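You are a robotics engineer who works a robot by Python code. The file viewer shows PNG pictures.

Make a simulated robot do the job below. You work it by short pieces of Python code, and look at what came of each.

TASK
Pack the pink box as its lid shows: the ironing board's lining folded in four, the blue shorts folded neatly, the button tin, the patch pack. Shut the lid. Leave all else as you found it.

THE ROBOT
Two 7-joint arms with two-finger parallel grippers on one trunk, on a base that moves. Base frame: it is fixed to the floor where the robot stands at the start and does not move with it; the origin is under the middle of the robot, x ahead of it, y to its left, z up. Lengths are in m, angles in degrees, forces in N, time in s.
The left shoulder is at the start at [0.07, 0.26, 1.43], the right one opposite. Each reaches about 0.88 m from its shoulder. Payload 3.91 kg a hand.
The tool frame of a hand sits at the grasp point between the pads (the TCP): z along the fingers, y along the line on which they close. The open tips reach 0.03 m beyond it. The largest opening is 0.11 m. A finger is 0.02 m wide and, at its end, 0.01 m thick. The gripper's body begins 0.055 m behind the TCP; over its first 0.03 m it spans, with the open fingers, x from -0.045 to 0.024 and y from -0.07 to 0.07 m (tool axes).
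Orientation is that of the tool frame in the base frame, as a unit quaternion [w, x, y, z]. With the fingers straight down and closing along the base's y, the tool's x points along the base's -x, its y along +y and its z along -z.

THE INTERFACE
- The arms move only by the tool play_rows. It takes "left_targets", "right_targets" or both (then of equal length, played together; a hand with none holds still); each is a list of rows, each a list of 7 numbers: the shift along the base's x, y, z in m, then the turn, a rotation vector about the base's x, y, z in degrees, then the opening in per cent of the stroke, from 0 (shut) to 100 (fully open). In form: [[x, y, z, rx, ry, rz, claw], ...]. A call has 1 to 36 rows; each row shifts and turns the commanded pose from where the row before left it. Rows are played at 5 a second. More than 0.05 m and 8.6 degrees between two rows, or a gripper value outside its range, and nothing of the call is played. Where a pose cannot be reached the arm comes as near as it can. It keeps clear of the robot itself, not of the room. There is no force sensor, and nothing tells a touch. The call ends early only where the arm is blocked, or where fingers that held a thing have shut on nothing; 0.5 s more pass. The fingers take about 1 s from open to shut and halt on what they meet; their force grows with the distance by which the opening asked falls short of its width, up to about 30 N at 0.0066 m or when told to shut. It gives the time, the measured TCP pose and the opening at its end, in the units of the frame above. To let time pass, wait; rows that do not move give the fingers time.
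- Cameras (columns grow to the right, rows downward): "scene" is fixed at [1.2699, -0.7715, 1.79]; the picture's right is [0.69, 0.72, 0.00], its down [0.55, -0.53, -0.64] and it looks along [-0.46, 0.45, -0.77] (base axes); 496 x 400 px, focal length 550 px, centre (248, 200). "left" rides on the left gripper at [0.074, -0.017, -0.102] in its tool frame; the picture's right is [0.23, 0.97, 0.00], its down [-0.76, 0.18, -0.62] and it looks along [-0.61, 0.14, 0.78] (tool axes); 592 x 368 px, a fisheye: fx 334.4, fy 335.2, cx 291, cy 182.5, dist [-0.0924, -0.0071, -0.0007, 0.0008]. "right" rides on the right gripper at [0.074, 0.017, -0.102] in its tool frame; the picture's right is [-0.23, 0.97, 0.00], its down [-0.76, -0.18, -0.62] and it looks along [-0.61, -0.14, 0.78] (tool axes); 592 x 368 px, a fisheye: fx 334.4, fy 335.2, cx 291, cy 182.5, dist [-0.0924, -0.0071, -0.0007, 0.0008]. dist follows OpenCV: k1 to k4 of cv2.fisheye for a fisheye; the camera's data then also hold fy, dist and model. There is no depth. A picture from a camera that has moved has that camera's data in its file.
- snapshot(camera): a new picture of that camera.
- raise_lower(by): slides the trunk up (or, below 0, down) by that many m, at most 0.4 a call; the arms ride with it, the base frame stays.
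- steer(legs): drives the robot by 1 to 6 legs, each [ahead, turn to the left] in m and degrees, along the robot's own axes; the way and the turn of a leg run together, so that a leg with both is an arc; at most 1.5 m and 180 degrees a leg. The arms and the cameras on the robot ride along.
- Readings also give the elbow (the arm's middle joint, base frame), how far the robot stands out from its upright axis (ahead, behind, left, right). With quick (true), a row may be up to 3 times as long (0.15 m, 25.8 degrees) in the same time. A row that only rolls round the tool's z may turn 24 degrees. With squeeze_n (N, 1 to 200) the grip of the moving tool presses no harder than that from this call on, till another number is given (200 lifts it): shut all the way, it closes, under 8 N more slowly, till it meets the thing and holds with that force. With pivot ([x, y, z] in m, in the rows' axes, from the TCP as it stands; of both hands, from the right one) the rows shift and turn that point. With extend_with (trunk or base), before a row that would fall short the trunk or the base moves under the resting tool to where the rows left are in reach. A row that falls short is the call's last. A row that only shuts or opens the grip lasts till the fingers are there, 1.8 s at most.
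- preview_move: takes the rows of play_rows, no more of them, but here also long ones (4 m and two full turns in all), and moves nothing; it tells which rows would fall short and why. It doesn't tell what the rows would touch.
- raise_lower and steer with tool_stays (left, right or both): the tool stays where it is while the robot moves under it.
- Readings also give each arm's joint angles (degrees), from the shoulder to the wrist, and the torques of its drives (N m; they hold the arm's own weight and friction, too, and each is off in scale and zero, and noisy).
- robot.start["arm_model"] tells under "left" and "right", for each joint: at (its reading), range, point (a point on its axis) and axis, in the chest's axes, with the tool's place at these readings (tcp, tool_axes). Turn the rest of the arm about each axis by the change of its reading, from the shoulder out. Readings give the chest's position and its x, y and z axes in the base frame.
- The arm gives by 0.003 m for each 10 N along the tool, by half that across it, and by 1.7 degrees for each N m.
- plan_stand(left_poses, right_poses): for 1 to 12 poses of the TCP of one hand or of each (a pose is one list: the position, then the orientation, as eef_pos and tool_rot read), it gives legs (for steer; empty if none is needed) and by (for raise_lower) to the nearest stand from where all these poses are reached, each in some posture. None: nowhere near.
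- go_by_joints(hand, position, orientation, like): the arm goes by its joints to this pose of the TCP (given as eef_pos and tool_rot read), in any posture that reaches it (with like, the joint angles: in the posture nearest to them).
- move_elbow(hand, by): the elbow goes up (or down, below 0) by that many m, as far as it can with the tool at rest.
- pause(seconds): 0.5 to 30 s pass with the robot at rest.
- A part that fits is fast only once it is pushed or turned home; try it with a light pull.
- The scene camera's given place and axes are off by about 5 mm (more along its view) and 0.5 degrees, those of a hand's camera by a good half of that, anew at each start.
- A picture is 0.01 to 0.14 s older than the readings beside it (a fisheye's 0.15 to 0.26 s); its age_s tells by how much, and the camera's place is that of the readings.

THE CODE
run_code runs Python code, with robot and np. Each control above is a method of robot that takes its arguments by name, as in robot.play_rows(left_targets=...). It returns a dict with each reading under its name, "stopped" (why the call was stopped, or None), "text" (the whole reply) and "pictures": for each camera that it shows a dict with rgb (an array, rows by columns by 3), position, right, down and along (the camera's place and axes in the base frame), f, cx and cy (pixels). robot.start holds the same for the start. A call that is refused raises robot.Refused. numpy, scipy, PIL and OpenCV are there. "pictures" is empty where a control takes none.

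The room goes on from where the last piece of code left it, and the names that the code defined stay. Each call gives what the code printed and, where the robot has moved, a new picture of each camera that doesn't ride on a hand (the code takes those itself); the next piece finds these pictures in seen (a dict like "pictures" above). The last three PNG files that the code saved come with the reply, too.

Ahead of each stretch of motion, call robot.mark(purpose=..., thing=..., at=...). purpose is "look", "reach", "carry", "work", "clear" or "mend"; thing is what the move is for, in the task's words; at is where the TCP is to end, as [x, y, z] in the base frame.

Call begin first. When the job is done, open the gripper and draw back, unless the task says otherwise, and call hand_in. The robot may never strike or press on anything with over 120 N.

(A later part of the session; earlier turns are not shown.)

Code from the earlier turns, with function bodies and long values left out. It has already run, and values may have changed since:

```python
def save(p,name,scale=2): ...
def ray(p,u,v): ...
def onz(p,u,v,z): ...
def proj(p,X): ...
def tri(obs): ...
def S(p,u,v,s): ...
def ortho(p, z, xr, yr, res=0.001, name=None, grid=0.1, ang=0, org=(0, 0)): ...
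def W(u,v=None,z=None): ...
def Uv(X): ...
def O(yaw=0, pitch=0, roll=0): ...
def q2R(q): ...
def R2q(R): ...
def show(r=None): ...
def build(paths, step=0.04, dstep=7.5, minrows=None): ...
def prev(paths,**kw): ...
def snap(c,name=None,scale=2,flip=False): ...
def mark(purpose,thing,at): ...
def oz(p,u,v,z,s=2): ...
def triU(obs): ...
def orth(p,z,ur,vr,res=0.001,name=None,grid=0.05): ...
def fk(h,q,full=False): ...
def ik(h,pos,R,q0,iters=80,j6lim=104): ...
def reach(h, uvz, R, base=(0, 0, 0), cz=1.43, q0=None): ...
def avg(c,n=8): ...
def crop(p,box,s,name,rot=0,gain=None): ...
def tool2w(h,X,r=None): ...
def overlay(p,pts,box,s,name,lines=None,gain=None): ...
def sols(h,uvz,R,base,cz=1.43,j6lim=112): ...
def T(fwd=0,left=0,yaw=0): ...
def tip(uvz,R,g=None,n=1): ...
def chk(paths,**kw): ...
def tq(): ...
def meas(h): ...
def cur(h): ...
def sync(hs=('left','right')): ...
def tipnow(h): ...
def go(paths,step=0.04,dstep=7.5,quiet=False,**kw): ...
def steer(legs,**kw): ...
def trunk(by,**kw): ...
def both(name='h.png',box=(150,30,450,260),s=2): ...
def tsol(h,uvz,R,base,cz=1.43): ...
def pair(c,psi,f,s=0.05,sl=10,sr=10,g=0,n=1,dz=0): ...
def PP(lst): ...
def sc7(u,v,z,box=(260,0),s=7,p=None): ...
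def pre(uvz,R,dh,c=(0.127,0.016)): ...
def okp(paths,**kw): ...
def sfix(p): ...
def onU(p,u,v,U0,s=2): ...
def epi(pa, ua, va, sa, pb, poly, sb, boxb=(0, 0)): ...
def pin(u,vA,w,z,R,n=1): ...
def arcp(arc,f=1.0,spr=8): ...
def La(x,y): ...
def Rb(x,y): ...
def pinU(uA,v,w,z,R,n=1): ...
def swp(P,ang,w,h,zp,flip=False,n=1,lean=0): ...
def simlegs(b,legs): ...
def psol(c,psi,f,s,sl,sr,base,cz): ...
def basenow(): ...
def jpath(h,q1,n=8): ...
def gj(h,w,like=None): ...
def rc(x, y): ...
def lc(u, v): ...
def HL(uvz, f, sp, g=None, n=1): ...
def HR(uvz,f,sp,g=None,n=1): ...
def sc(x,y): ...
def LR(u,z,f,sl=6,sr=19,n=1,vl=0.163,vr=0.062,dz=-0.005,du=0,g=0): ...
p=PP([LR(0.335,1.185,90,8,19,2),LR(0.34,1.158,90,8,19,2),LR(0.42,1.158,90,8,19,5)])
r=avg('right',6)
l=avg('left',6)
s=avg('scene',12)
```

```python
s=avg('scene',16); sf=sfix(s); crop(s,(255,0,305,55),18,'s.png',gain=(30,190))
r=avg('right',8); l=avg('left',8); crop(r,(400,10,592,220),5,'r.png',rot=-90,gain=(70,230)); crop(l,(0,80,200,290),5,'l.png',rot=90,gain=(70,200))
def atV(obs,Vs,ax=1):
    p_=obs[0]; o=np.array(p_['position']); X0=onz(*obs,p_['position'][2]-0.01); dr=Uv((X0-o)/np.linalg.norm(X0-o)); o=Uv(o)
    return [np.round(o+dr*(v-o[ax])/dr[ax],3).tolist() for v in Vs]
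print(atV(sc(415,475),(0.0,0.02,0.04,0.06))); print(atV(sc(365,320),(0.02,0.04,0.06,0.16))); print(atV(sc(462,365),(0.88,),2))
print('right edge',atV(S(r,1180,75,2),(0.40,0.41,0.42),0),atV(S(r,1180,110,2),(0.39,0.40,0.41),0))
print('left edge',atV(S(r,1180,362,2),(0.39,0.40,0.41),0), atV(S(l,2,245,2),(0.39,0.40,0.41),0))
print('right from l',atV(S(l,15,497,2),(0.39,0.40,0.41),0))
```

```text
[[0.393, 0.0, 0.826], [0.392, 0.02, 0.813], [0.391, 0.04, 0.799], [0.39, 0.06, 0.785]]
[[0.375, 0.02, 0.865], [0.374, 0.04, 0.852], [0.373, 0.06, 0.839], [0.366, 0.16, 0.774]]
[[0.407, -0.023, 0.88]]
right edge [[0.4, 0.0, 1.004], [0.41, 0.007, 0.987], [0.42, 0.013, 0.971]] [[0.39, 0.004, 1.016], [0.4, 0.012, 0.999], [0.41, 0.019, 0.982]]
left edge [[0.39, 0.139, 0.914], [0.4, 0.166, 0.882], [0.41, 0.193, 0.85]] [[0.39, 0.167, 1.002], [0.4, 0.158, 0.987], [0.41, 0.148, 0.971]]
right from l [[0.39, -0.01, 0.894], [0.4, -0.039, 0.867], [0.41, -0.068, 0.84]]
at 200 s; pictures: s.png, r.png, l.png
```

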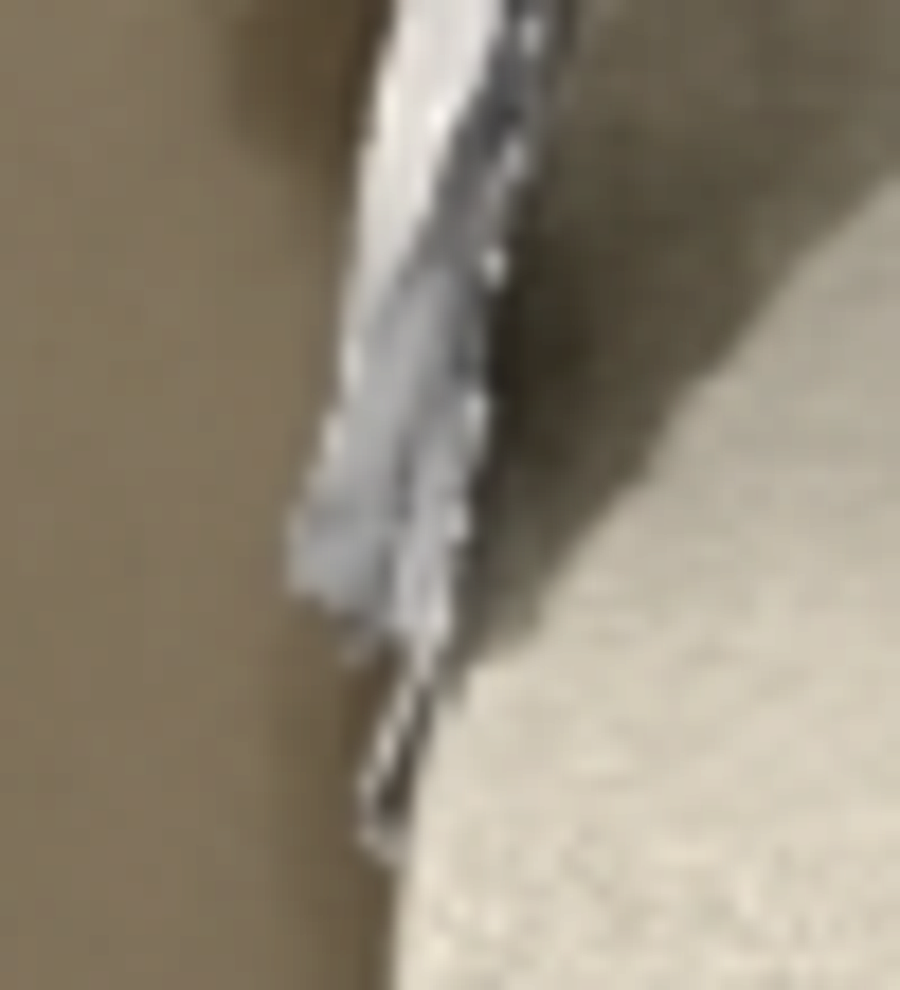

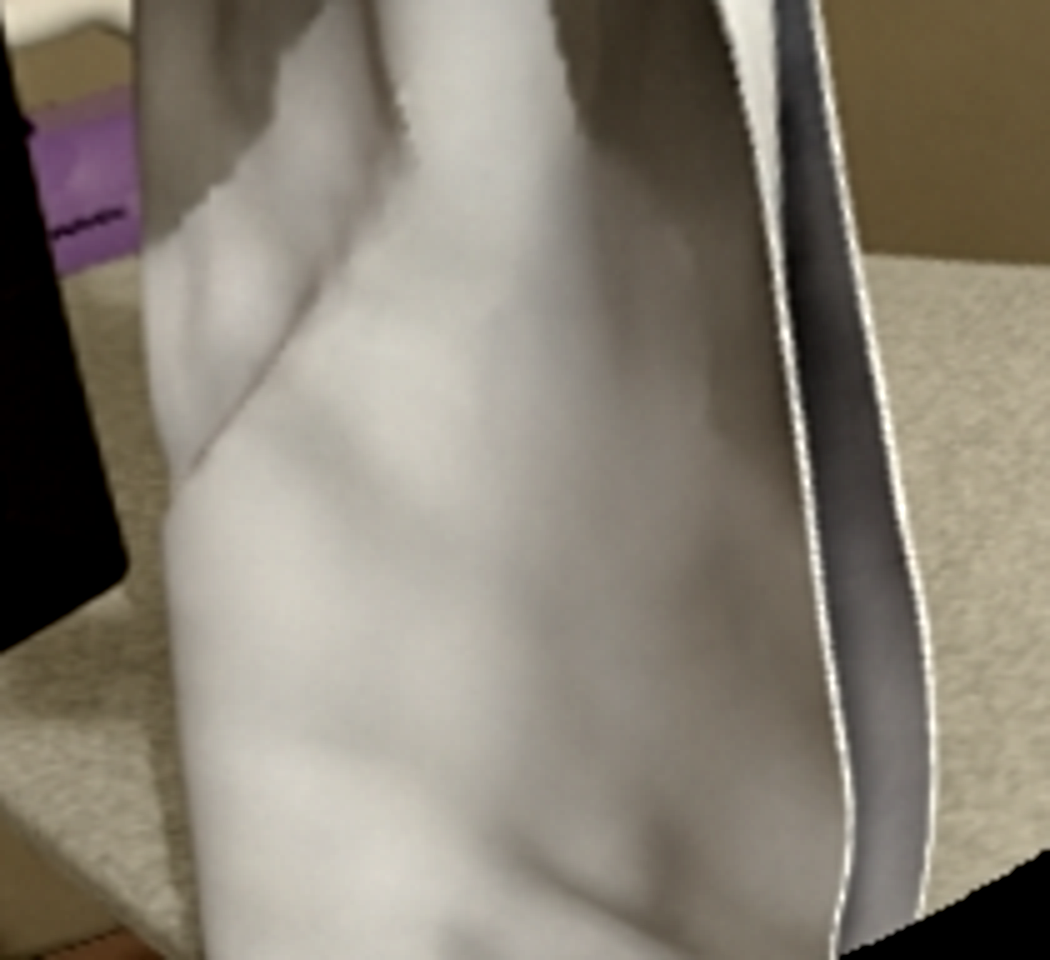

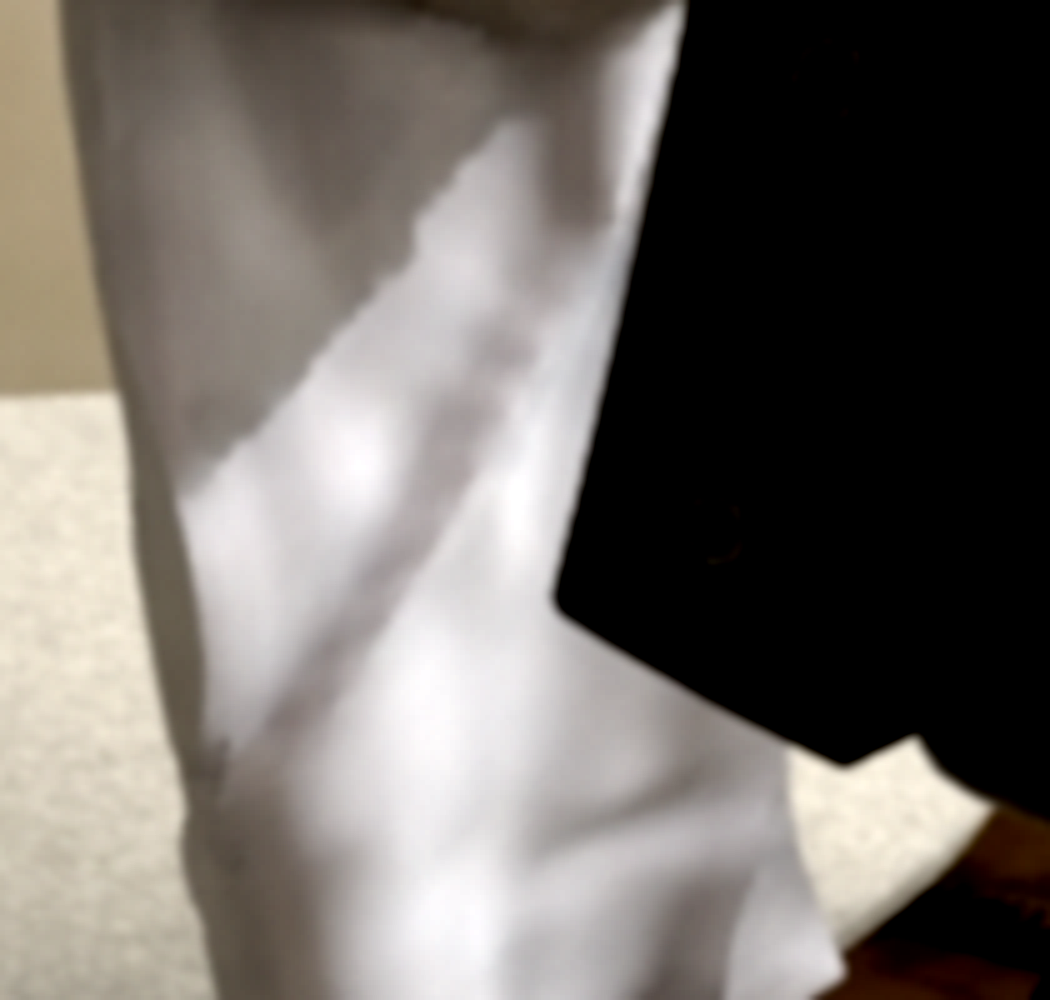

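```python
kw=dict(vl=0.135,vr=0.034)
def LRs(u,z,f,n,a): # a: angle (deg) of the cloth leaving the hands, 0 = straight down, 90 = toward +U
    return LR(u,z,f,8,19,n,dz=-0.003-0.015*np.cos(np.radians(a)),du=0.015*np.sin(np.radians(a)),**kw)
mark('work','lining',(0.545,0.085,1.01))
p=PP([LRs(0.43,1.170,90,3,0),LRs(0.47,1.122,88,3,0),LRs(0.52,1.070,86,3,0),LRs(0.572,1.015,84,3,0)])
if chk(p): go(p)
r=avg('right',6); save(r,'r.png',2); l=avg('left',6); save(l,'l.png',2); s=avg('scene',12); crop(s,(250,0,360,60),10,'s.png',gain=(40,250))
```

```text
12 rows: every row is in reach
t 204.1 stopped None base [-0.1504 -0.0833] 27.9 chest z 1.4291
  left UVz [0.5431 0.1386 1.0189] ypr [-98.1   0.7  84.1] w 0.0022 j [45.5, -17.3, -63.5, 19.0, 16.7, 14.9, -48.0] elb [0.088  0.1816 1.192 ]
  right UVz [0.5436 0.0246 1.0006] ypr [109.1   1.8 -84.4] w 0.0078 j [17.1, 10.6, -39.0, 73.4, 40.1, -11.4, -67.8] elb [ 0.1766 -0.2603  1.077 ]
  tips [0.5726 0.1344 1.0158] [0.5718 0.0345 0.9977] meas-cmd [array([ 0.6, -0.5,  0.8]), array([-0.1,  0.4,  0.6])]
at 204 s; pictures: scene, r.png, l.png, s.png
```

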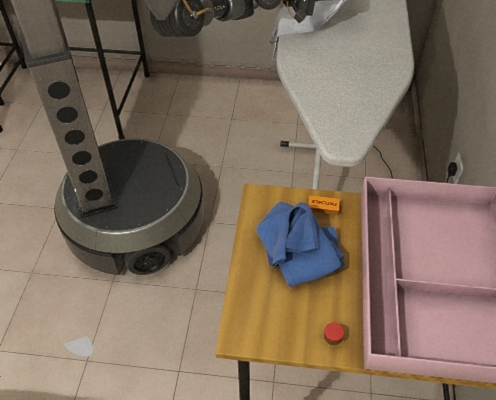

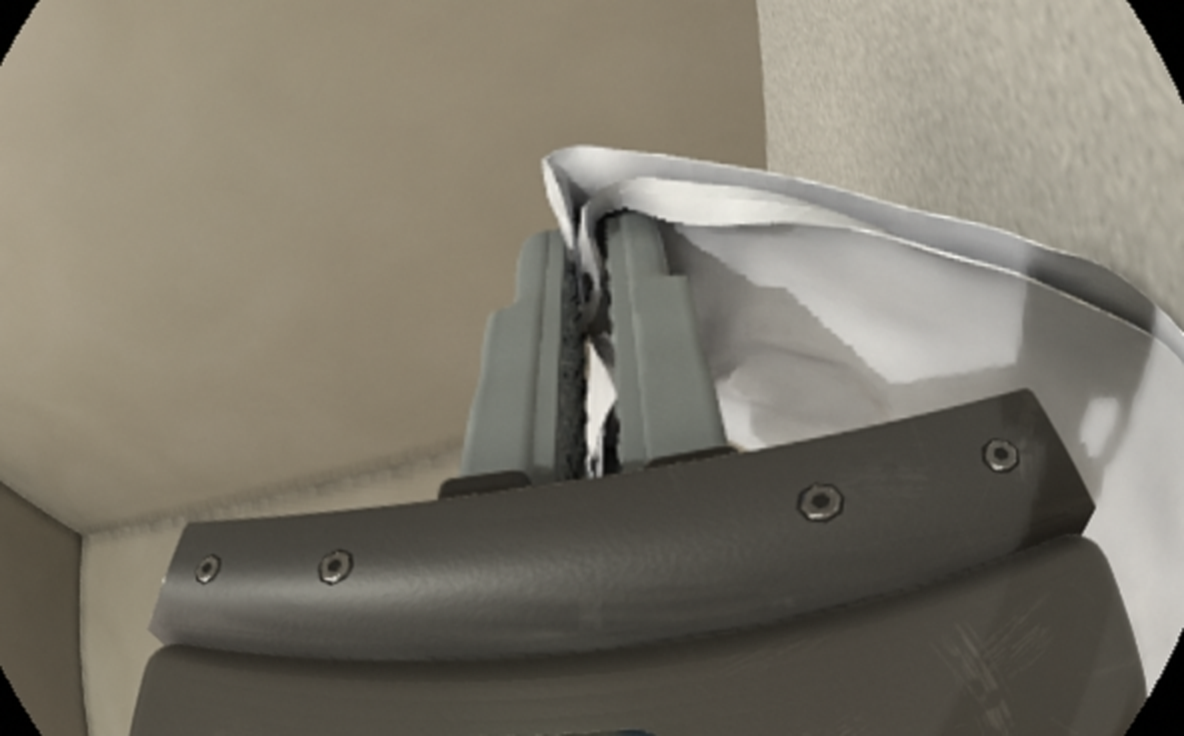

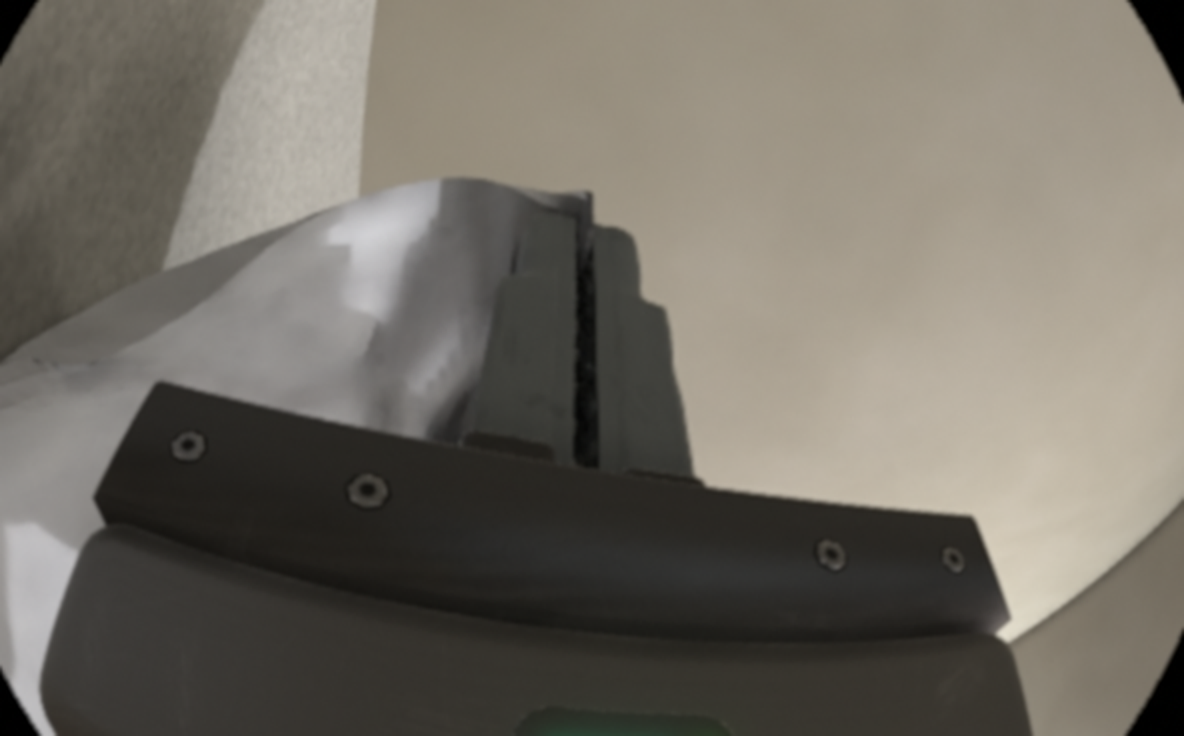

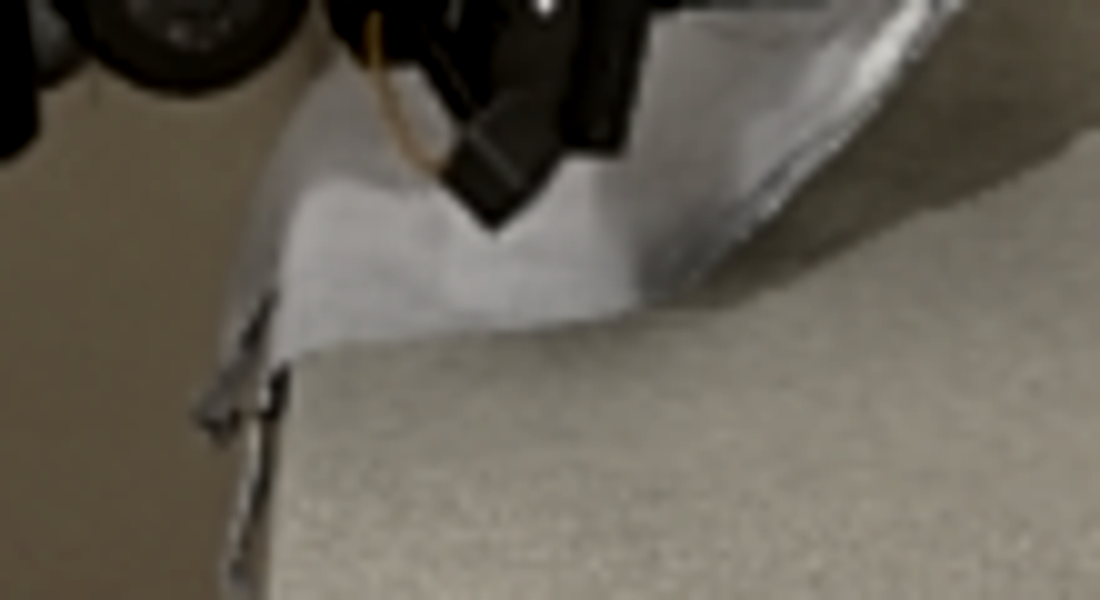

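```python
s=avg('scene',16); sf=sfix(s); crop(s,(250,0,360,75),10,'s.png',gain=(40,220))
def sc2(x,y): return (sf,250+x/10-.5,y/10-.5)
print('L1',atV(sc2(235,595),(-0.06,-0.04,-0.02,0.0,0.02))); print('L2',atV(sc2(210,425),(-0.02,0.0,0.02,0.04)))
for xy in [(290,358),(450,335),(630,310)]: print(xy,atV(sc2(*xy),(0.883,),2))
print([np.round(oz(l,u,v,0.884),3) for u,v in[(5,358),(60,322)]],[np.round(oz(r,u,v,0.884),3) for u,v in[(1180,335),(1180,355)]])
```

```text
L1 [[0.389, -0.06, 0.826], [0.388, -0.04, 0.811], [0.387, -0.02, 0.797], [0.386, 0.0, 0.783], [0.385, 0.02, 0.769]]
L2 [[0.378, -0.02, 0.856], [0.376, 0.0, 0.842], [0.375, 0.02, 0.829], [0.374, 0.04, 0.815]]
(290, 358) [[0.4, -0.025, 0.883]]
(450, 335) [[0.446, -0.008, 0.883]]
(630, 310) [[0.497, 0.011, 0.883]]
[array([0.503, 0.125, 0.884]), array([0.527, 0.115, 0.884])] [array([0.496, 0.007, 0.884]), array([0.494, 0.01 , 0.884])]
at 204 s; pictures: s.png
```

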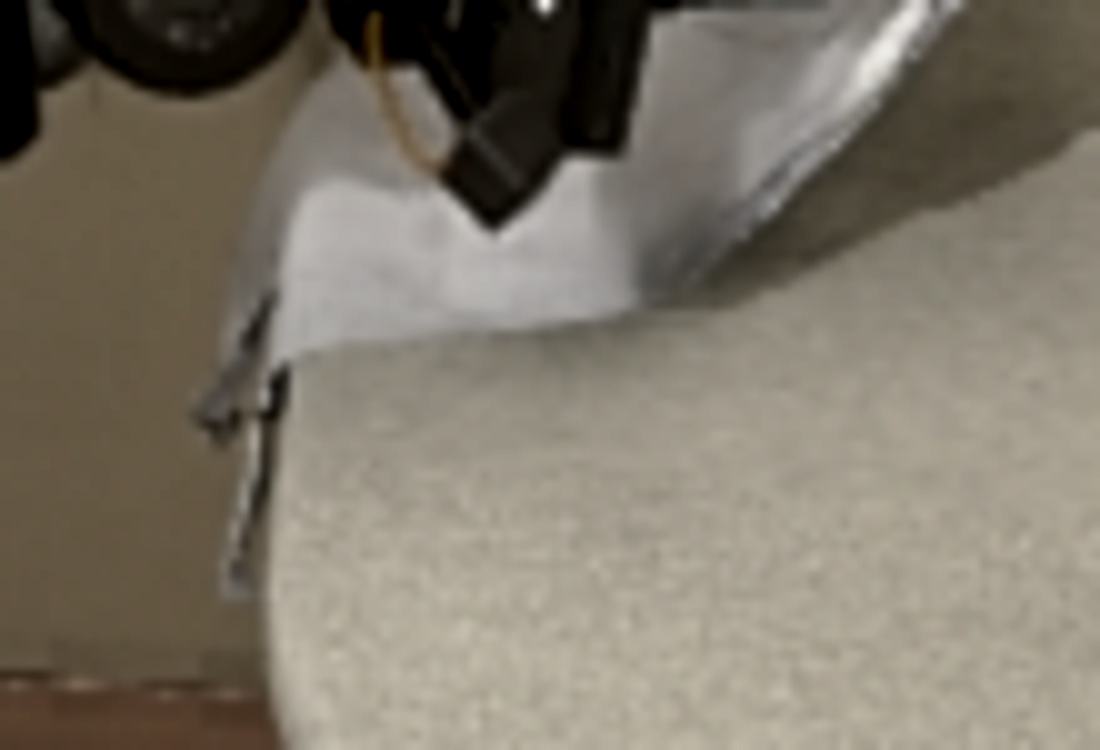

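```python
mark('work','lining',(0.385,0.05,0.955))
p={'left':[HL((0.52,0.125,1.0),80,5,0,3),HL((0.46,0.112,0.975),75,2,0,3),HL((0.415,0.104,0.945),72,0,0,3)],
   'right':[HR((0.525,0.024,0.985),80,21,0,3),HR((0.47,0.012,0.965),75,24,0,3),HR((0.43,0.003,0.938),72,26,0,3)]}
if chk(p): go(p)
r=avg('right',6); save(r,'r.png',2); l=avg('left',6); save(l,'l.png',2); s=avg('scene',12); crop(s,(250,0,360,75),10,'s.png',gain=(40,250))
```

```text
9 rows: every row is in reach
t 206.5 stopped None base [-0.1504 -0.0833] 27.9 chest z 1.429
  left UVz [0.3867 0.1035 0.9541] ypr [-90.    0.1  72.1] w 0.0022 j [23.5, 1.3, -71.0, 70.6, 29.9, -21.1, -63.0] elb [-0.0559  0.2383  1.086 ]
  right UVz [ 0.4039 -0.0105  0.9463] ypr [115.    7.7 -73.5] w 0.0033 j [-0.6, 16.2, -42.4, 93.6, 39.1, -18.1, -67.5] elb [ 0.0915 -0.3443  1.06  ]
  tips [0.4152 0.1034 0.9449] [0.4294 0.0026 0.9379] meas-cmd [array([ 0.2, -0.5, -0.2]), array([-0.5, -0.4, -0. ])]
at 206 s; pictures: scene, r.png, l.png, s.png
```

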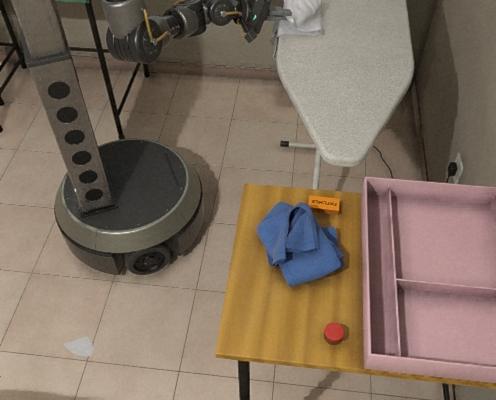

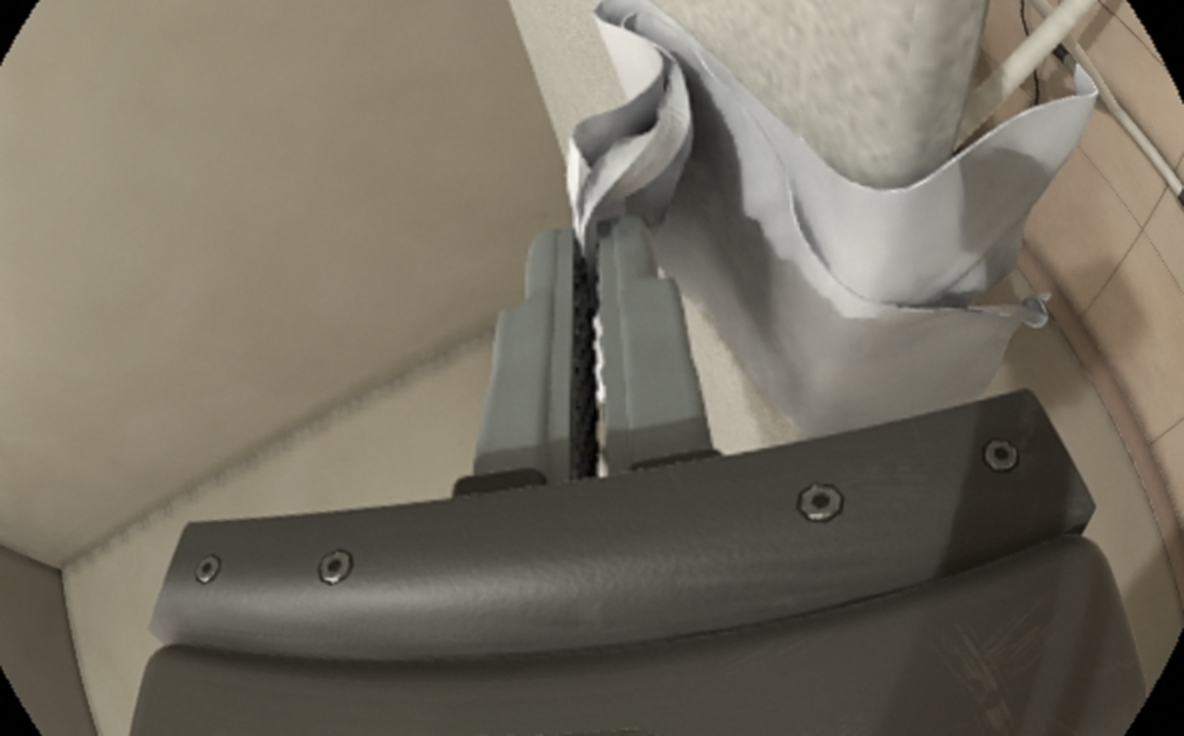

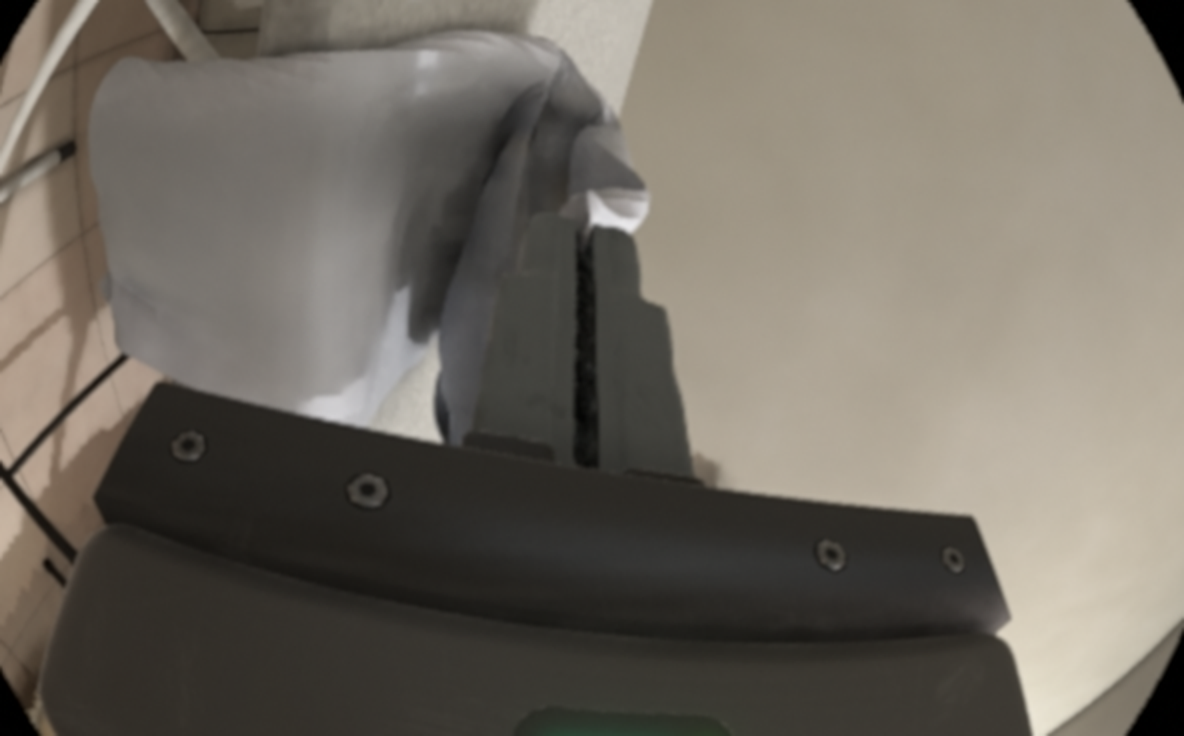

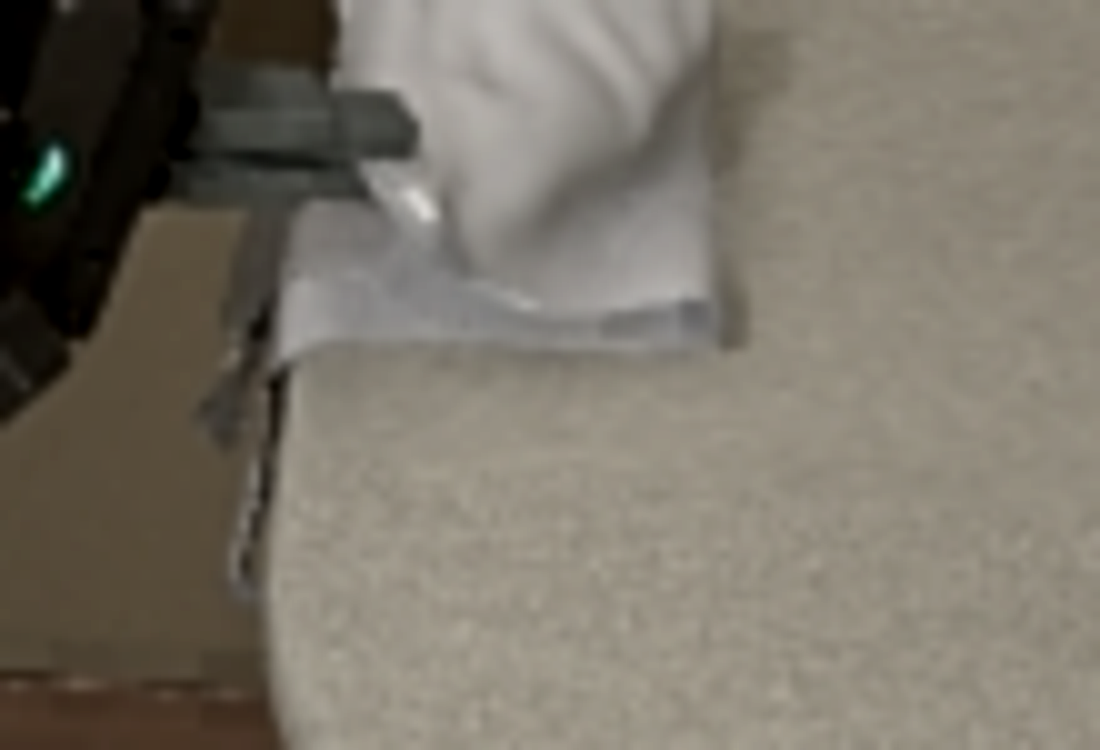

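```python
sf=sfix(s)
print('L1 corner',triU([S(r,1078,66,2),sc2(240,598)]))
print('L1 corner b',triU([S(r,1097,92,2),sc2(235,575)]))
print('L2 corner',triU([S(r,1045,318,2),sc2(215,430)]),triU([S(r,1045,318,2),S(l,118,345,2)]),triU([S(r,1045,318,2),S(l,108,288,2)]))
print('fold corner',atV(S(l,125,58,2),(0.375,0.385,0.395),0))
print('fold at edge',atV(S(l,380,48,2),(0.88,0.885),2), atV(S(l,470,32,2),(0.885,0.89),2),atV(S(l,555,45,2),(0.885,0.89),2))
print('L1 edge',[np.round(oz(r,u,v,0.881),3) for u,v in [(860,183),(760,100),(650,2)]])
print('L2 edge',[np.round(oz(r,u,v,0.885),3) for u,v in [(830,270),(790,190),(700,60)]])
print('spine',atV(sc2(715,345),(0.883,),2),atV(sc2(712,20),(0.888,),2))
```

```text
L1 corner (array([ 0.3923, -0.0452,  0.8168]), [0.003, 0.003])
L1 corner b (array([ 0.3875, -0.0424,  0.8196]), [0.0008, 0.0008])
L2 corner (array([0.3737, 0.0621, 0.7984]), [0.0004, 0.0004]) (array([0.3725, 0.0473, 0.8108]), [0.0016, 0.0016]) (array([0.3768, 0.062 , 0.8   ]), [0.0038, 0.0038])
fold corner [[0.375, 0.144, 0.83], [0.385, 0.14, 0.815], [0.395, 0.137, 0.799]]
fold at edge [[0.424, 0.14, 0.88], [0.416, 0.142, 0.885]] [[0.465, 0.139, 0.885], [0.454, 0.142, 0.89]] [[0.55, 0.124, 0.885], [0.535, 0.128, 0.89]]
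L1 edge [array([ 0.405, -0.017,  0.881]), array([ 0.444, -0.009,  0.881]), array([ 0.502, -0.007,  0.881])]
L2 edge [array([0.405, 0.014, 0.885]), array([0.424, 0.004, 0.885]), array([ 0.466, -0.009,  0.885])]
spine [[0.522, -0.004, 0.883]] [[0.516, 0.164, 0.888]]
at 206 s; pictures: none, as the robot has not moved
```

```python
def PR(c,psi,f,n=1,s=0.05,sl=10,sr=15,dz=0.004,g=0): return pair(c,psi,f,s,sl,sr,g,n,dz)
mark('mend','lining',(0.31,0.06,1.195))
p=PP([PR((0.43,0.06,1.03),8,80,3),PR((0.40,0.065,1.13),12,88,3),PR((0.365,0.07,1.19),18,90,3),PR((0.335,0.07,1.195),22,90,3)])
if chk(p): 
    go(p); robot.pause(seconds=1.0)
    r=avg('right',6); save(r,'r.png',2); l=avg('left',6); save(l,'l.png',2); s=avg('scene',12); crop(s,(225,0,335,60),10,'s.png',gain=(40,220))
```

```text
12 rows: every row is in reach
t 209.4 stopped None base [-0.1503 -0.0833] 27.9 chest z 1.4286
  left UVz [0.2874 0.1105 1.1991] ypr [-77.8  -0.1  90. ] w 0.0022 j [15.7, -0.1, -72.6, 118.3, 66.7, -28.9, -112.6] elb [-0.095   0.2084  1.067 ]
  right UVz [0.3289 0.0049 1.1914] ypr [127.   -0.1 -89.7] w 0.0033 j [-0.9, 18.0, -48.9, 136.0, 48.5, -30.5, -105.1] elb [ 0.0918 -0.355   1.061 ]
  tips [0.3167 0.1168 1.1991] [0.3528 0.0229 1.1912] meas-cmd [array([0.4, 0.4, 0.1]), array([-0.9, -0.7,  0.4])]
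at 211 s; pictures: scene, r.png, l.png, s.png
```

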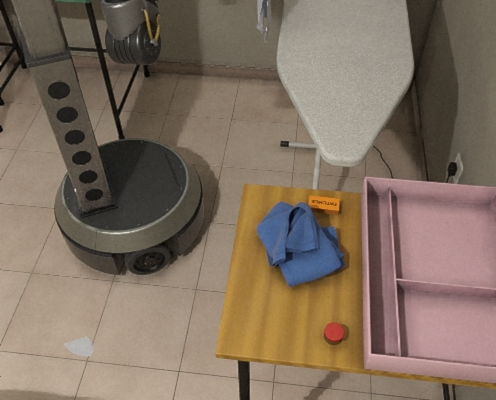

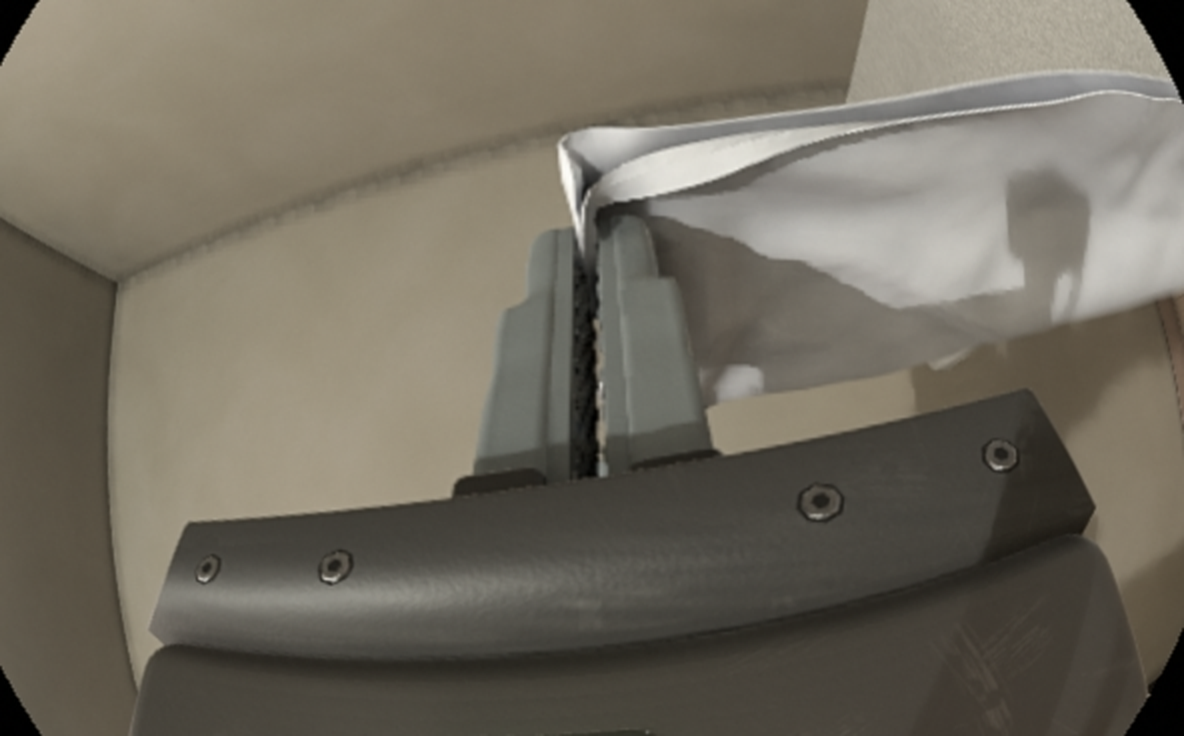

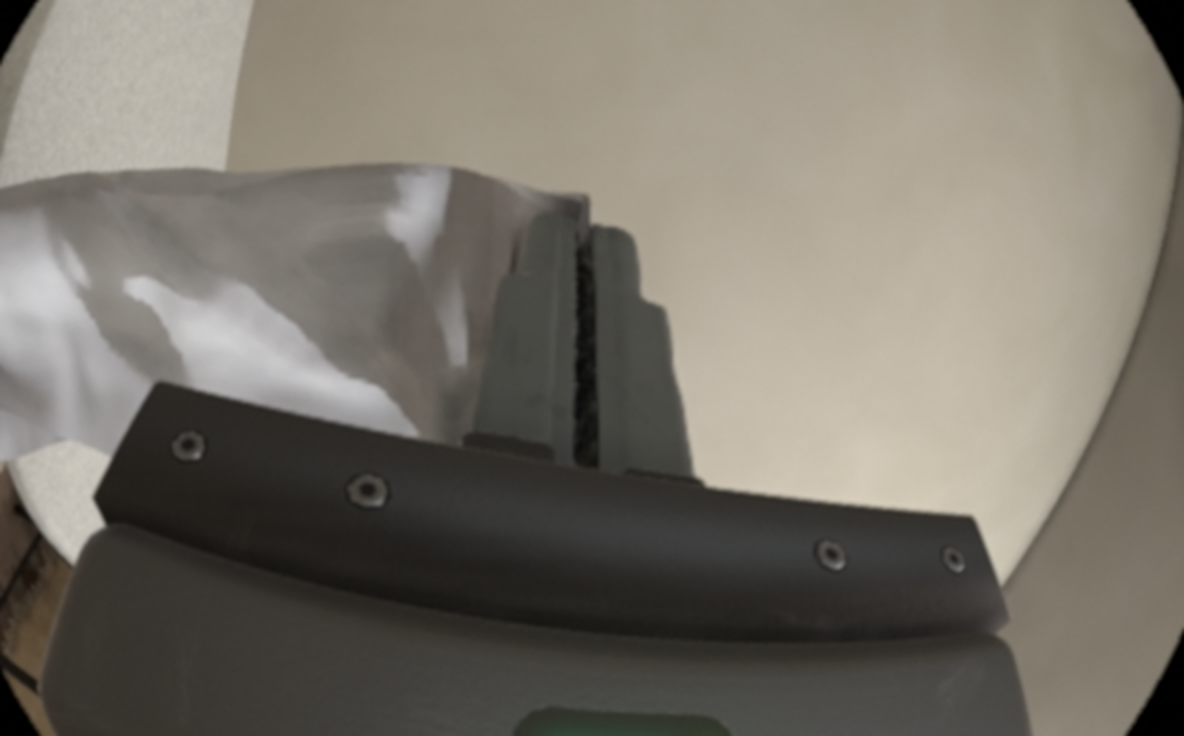

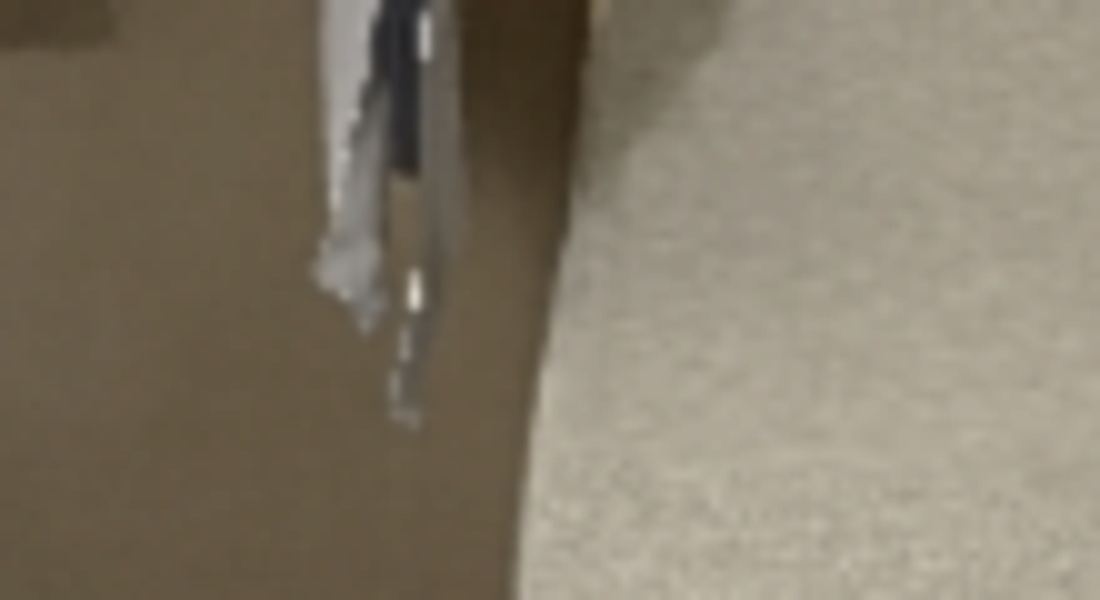

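```python
for f in (70,60,50):
    for sl,sr in ((10,15),(15,15),(18,20)):
        print(f,sl,sr,okp(PP([PR((0.36,0.07,1.19),22,f,3,sl=sl,sr=sr)]))[1][:150])
```

```text
70 10 15 left hand would fall short: row 2, 3 (row 2: the arm would meet the robot's body; short by 0.005 m and 3.0 degrees; another posture of the arm reaches
70 15 15 every row is in reach
70 18 20 every row is in reach
60 10 15 left hand would fall short: row 2, 3, 4 (row 2: the arm would meet the robot's body; short by 0.006 m and 6.0 degrees; another posture of the arm reac
60 15 15 left hand would fall short: row 3, 4, 5 (row 3: the arm would meet the robot's body; short by 0.006 m and 6.0 degrees; another posture of the arm reac
60 18 20 left hand would fall short: row 4, 5 (row 4: the arm would meet the robot's body; short by 0.006 m and 6.0 degrees; another posture of the arm reaches
50 10 15 left hand would fall short: row 2, 3, 4, 5, 6 (row 2: the arm would meet the robot's body; short by 0.003 m and 3.0 degrees; another posture of the ar
50 15 15 left hand would fall short: row 3, 4, 5, 6 (row 3: the arm would meet the robot's body; short by 0.006 m and 7.0 degrees; another posture of the arm r
50 18 20 left hand would fall short: row 3, 4, 5, 6 (row 3: the arm would meet the robot's body; short by 0.005 m and 6.0 degrees; another posture of the arm r
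at 211 s; pictures: scene
```

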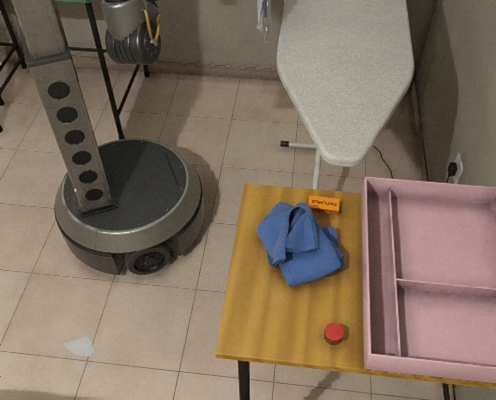

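```python
mark('work','lining',(0.335,0.065,1.2))
p=PP([PR((0.36,0.07,1.19),22,70,4,sl=15,sr=15)])
go(p); robot.pause(seconds=0.8)
r=avg('right',6); save(r,'r.png',2); l=avg('left',6); save(l,'l.png',2); s=avg('scene',12); crop(s,(225,0,335,60),10,'s.png',gain=(40,220))
```

```text
t 212.9 stopped None base [-0.1504 -0.0833] 27.9 chest z 1.4291
  left UVz [0.3136 0.1141 1.2039] ypr [-82.    5.   70.7] w 0.0022 j [23.7, -6.7, -66.1, 120.4, 79.1, -59.0, -125.0] elb [-0.031   0.1931  1.093 ]
  right UVz [0.3568 0.006  1.196 ] ypr [126.3   4.6 -70.5] w 0.0033 j [4.7, 1.4, -34.1, 140.6, 58.0, -65.1, -128.4] elb [ 0.0806 -0.2445  1.054 ]
  tips [0.3417 0.1172 1.194 ] [0.3791 0.0234 1.186 ] meas-cmd [array([ 0.5,  0.7, -0. ]), array([ 0.4, -0.2,  0.1])]
at 215 s; pictures: scene, r.png, l.png, s.png
```

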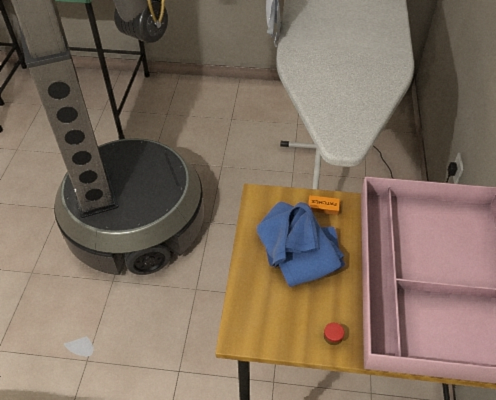

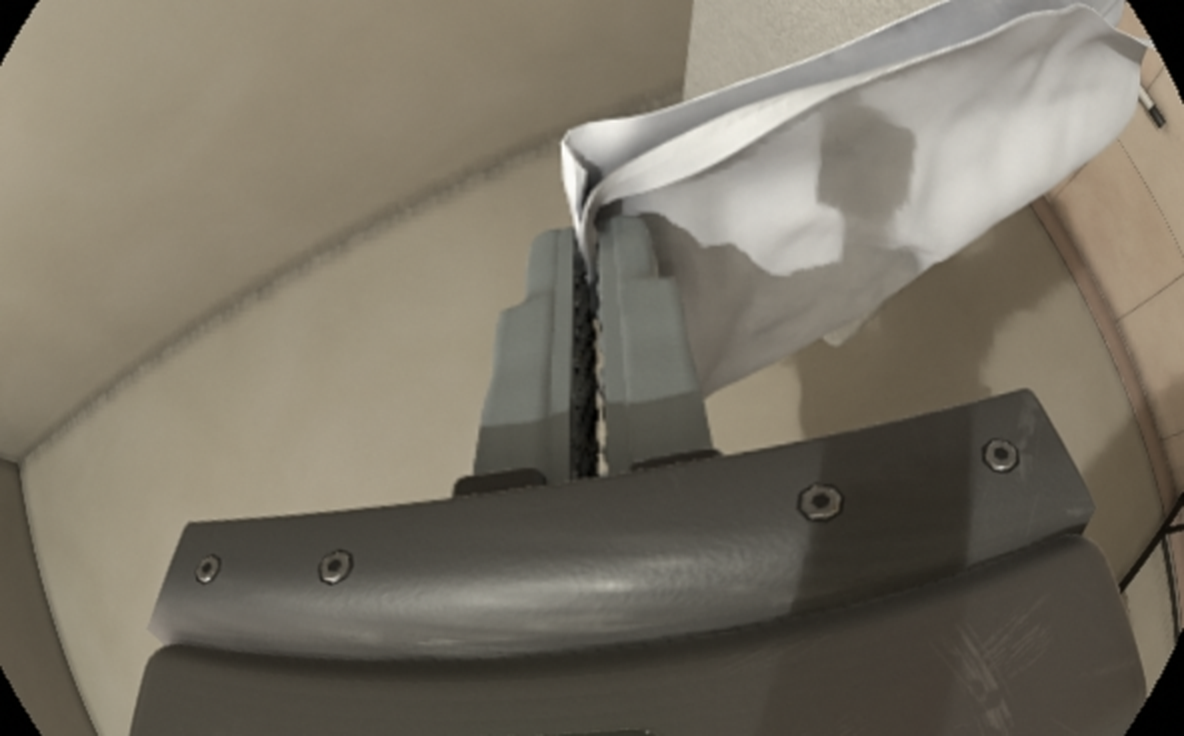

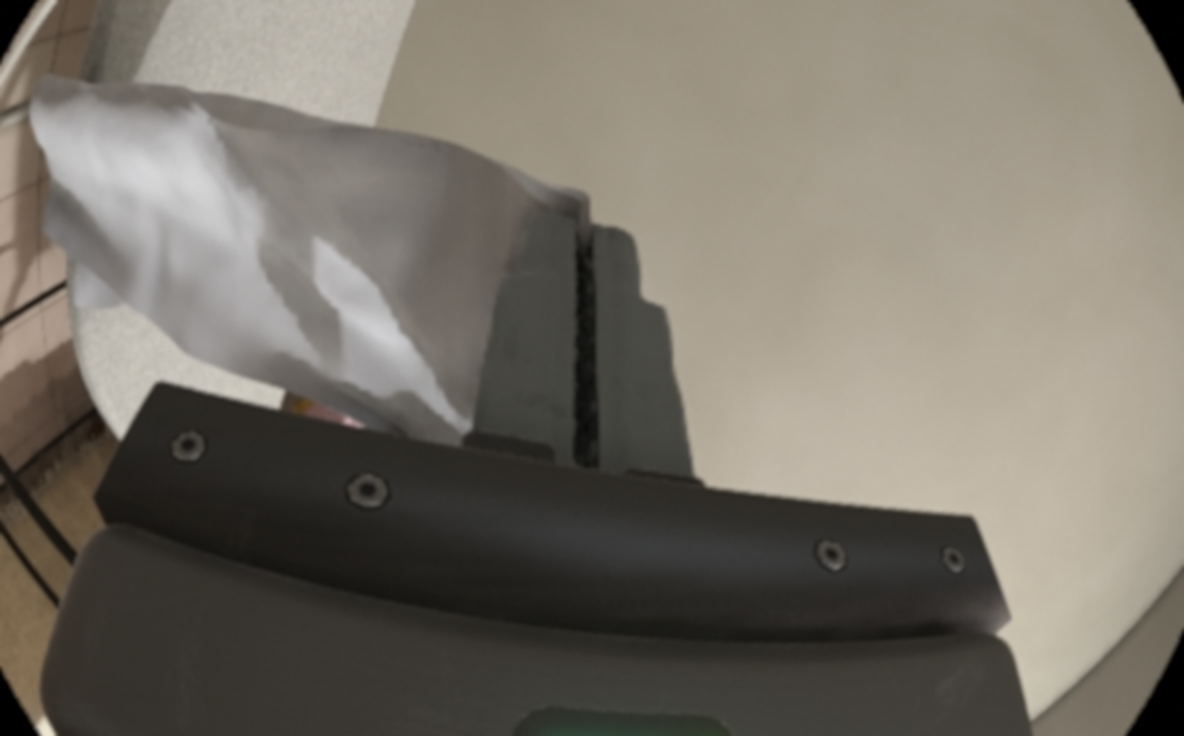

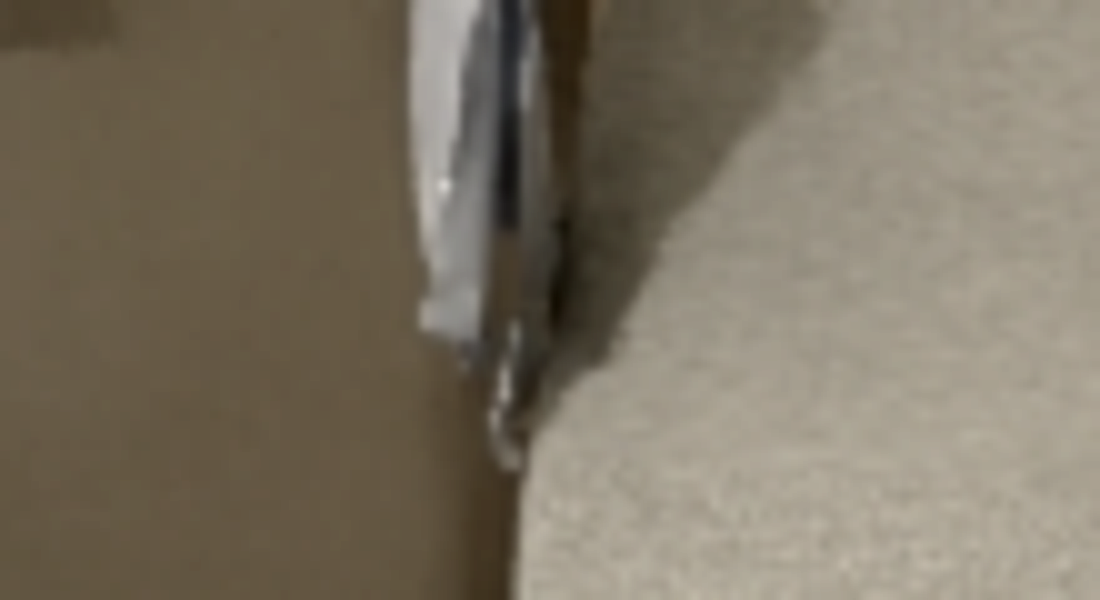

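```python
sf=sfix(s)
def sc3(x,y): return (sf,225+x/10-.5,y/10-.5)
print('L2 corner',triU([S(r,1148,48,2),S(l,45,228,2)]),triU([S(r,1148,48,2),sc3(425,325)]))
print('L1 corner',triU([S(l,78,305,2),sc3(510,470)]))
print('fold',triU([S(r,1133,120,2),S(l,38,85,2)]),triU([S(l,38,85,2),sc3(505,232)]))
r=avg('right',10); l=avg('left',12)
crop(r,(440,0,592,120),7,'r.png',rot=-90,gain=(90,230)); crop(l,(0,20,150,200),6,'l.png',rot=90,gain=(70,200))
```

```text
L2 corner (array([0.3694, 0.0044, 0.8899]), [0.0024, 0.0024]) (array([0.3695, 0.0113, 0.8701]), [0.0055, 0.0055])
L1 corner (array([ 0.3987, -0.0703,  0.8775]), [0.0033, 0.0033])
fold (array([0.3668, 0.0806, 0.8427]), [0.0066, 0.0066]) (array([0.3766, 0.0857, 0.8504]), [0.0063, 0.0063])
at 215 s; pictures: r.png, l.png
```

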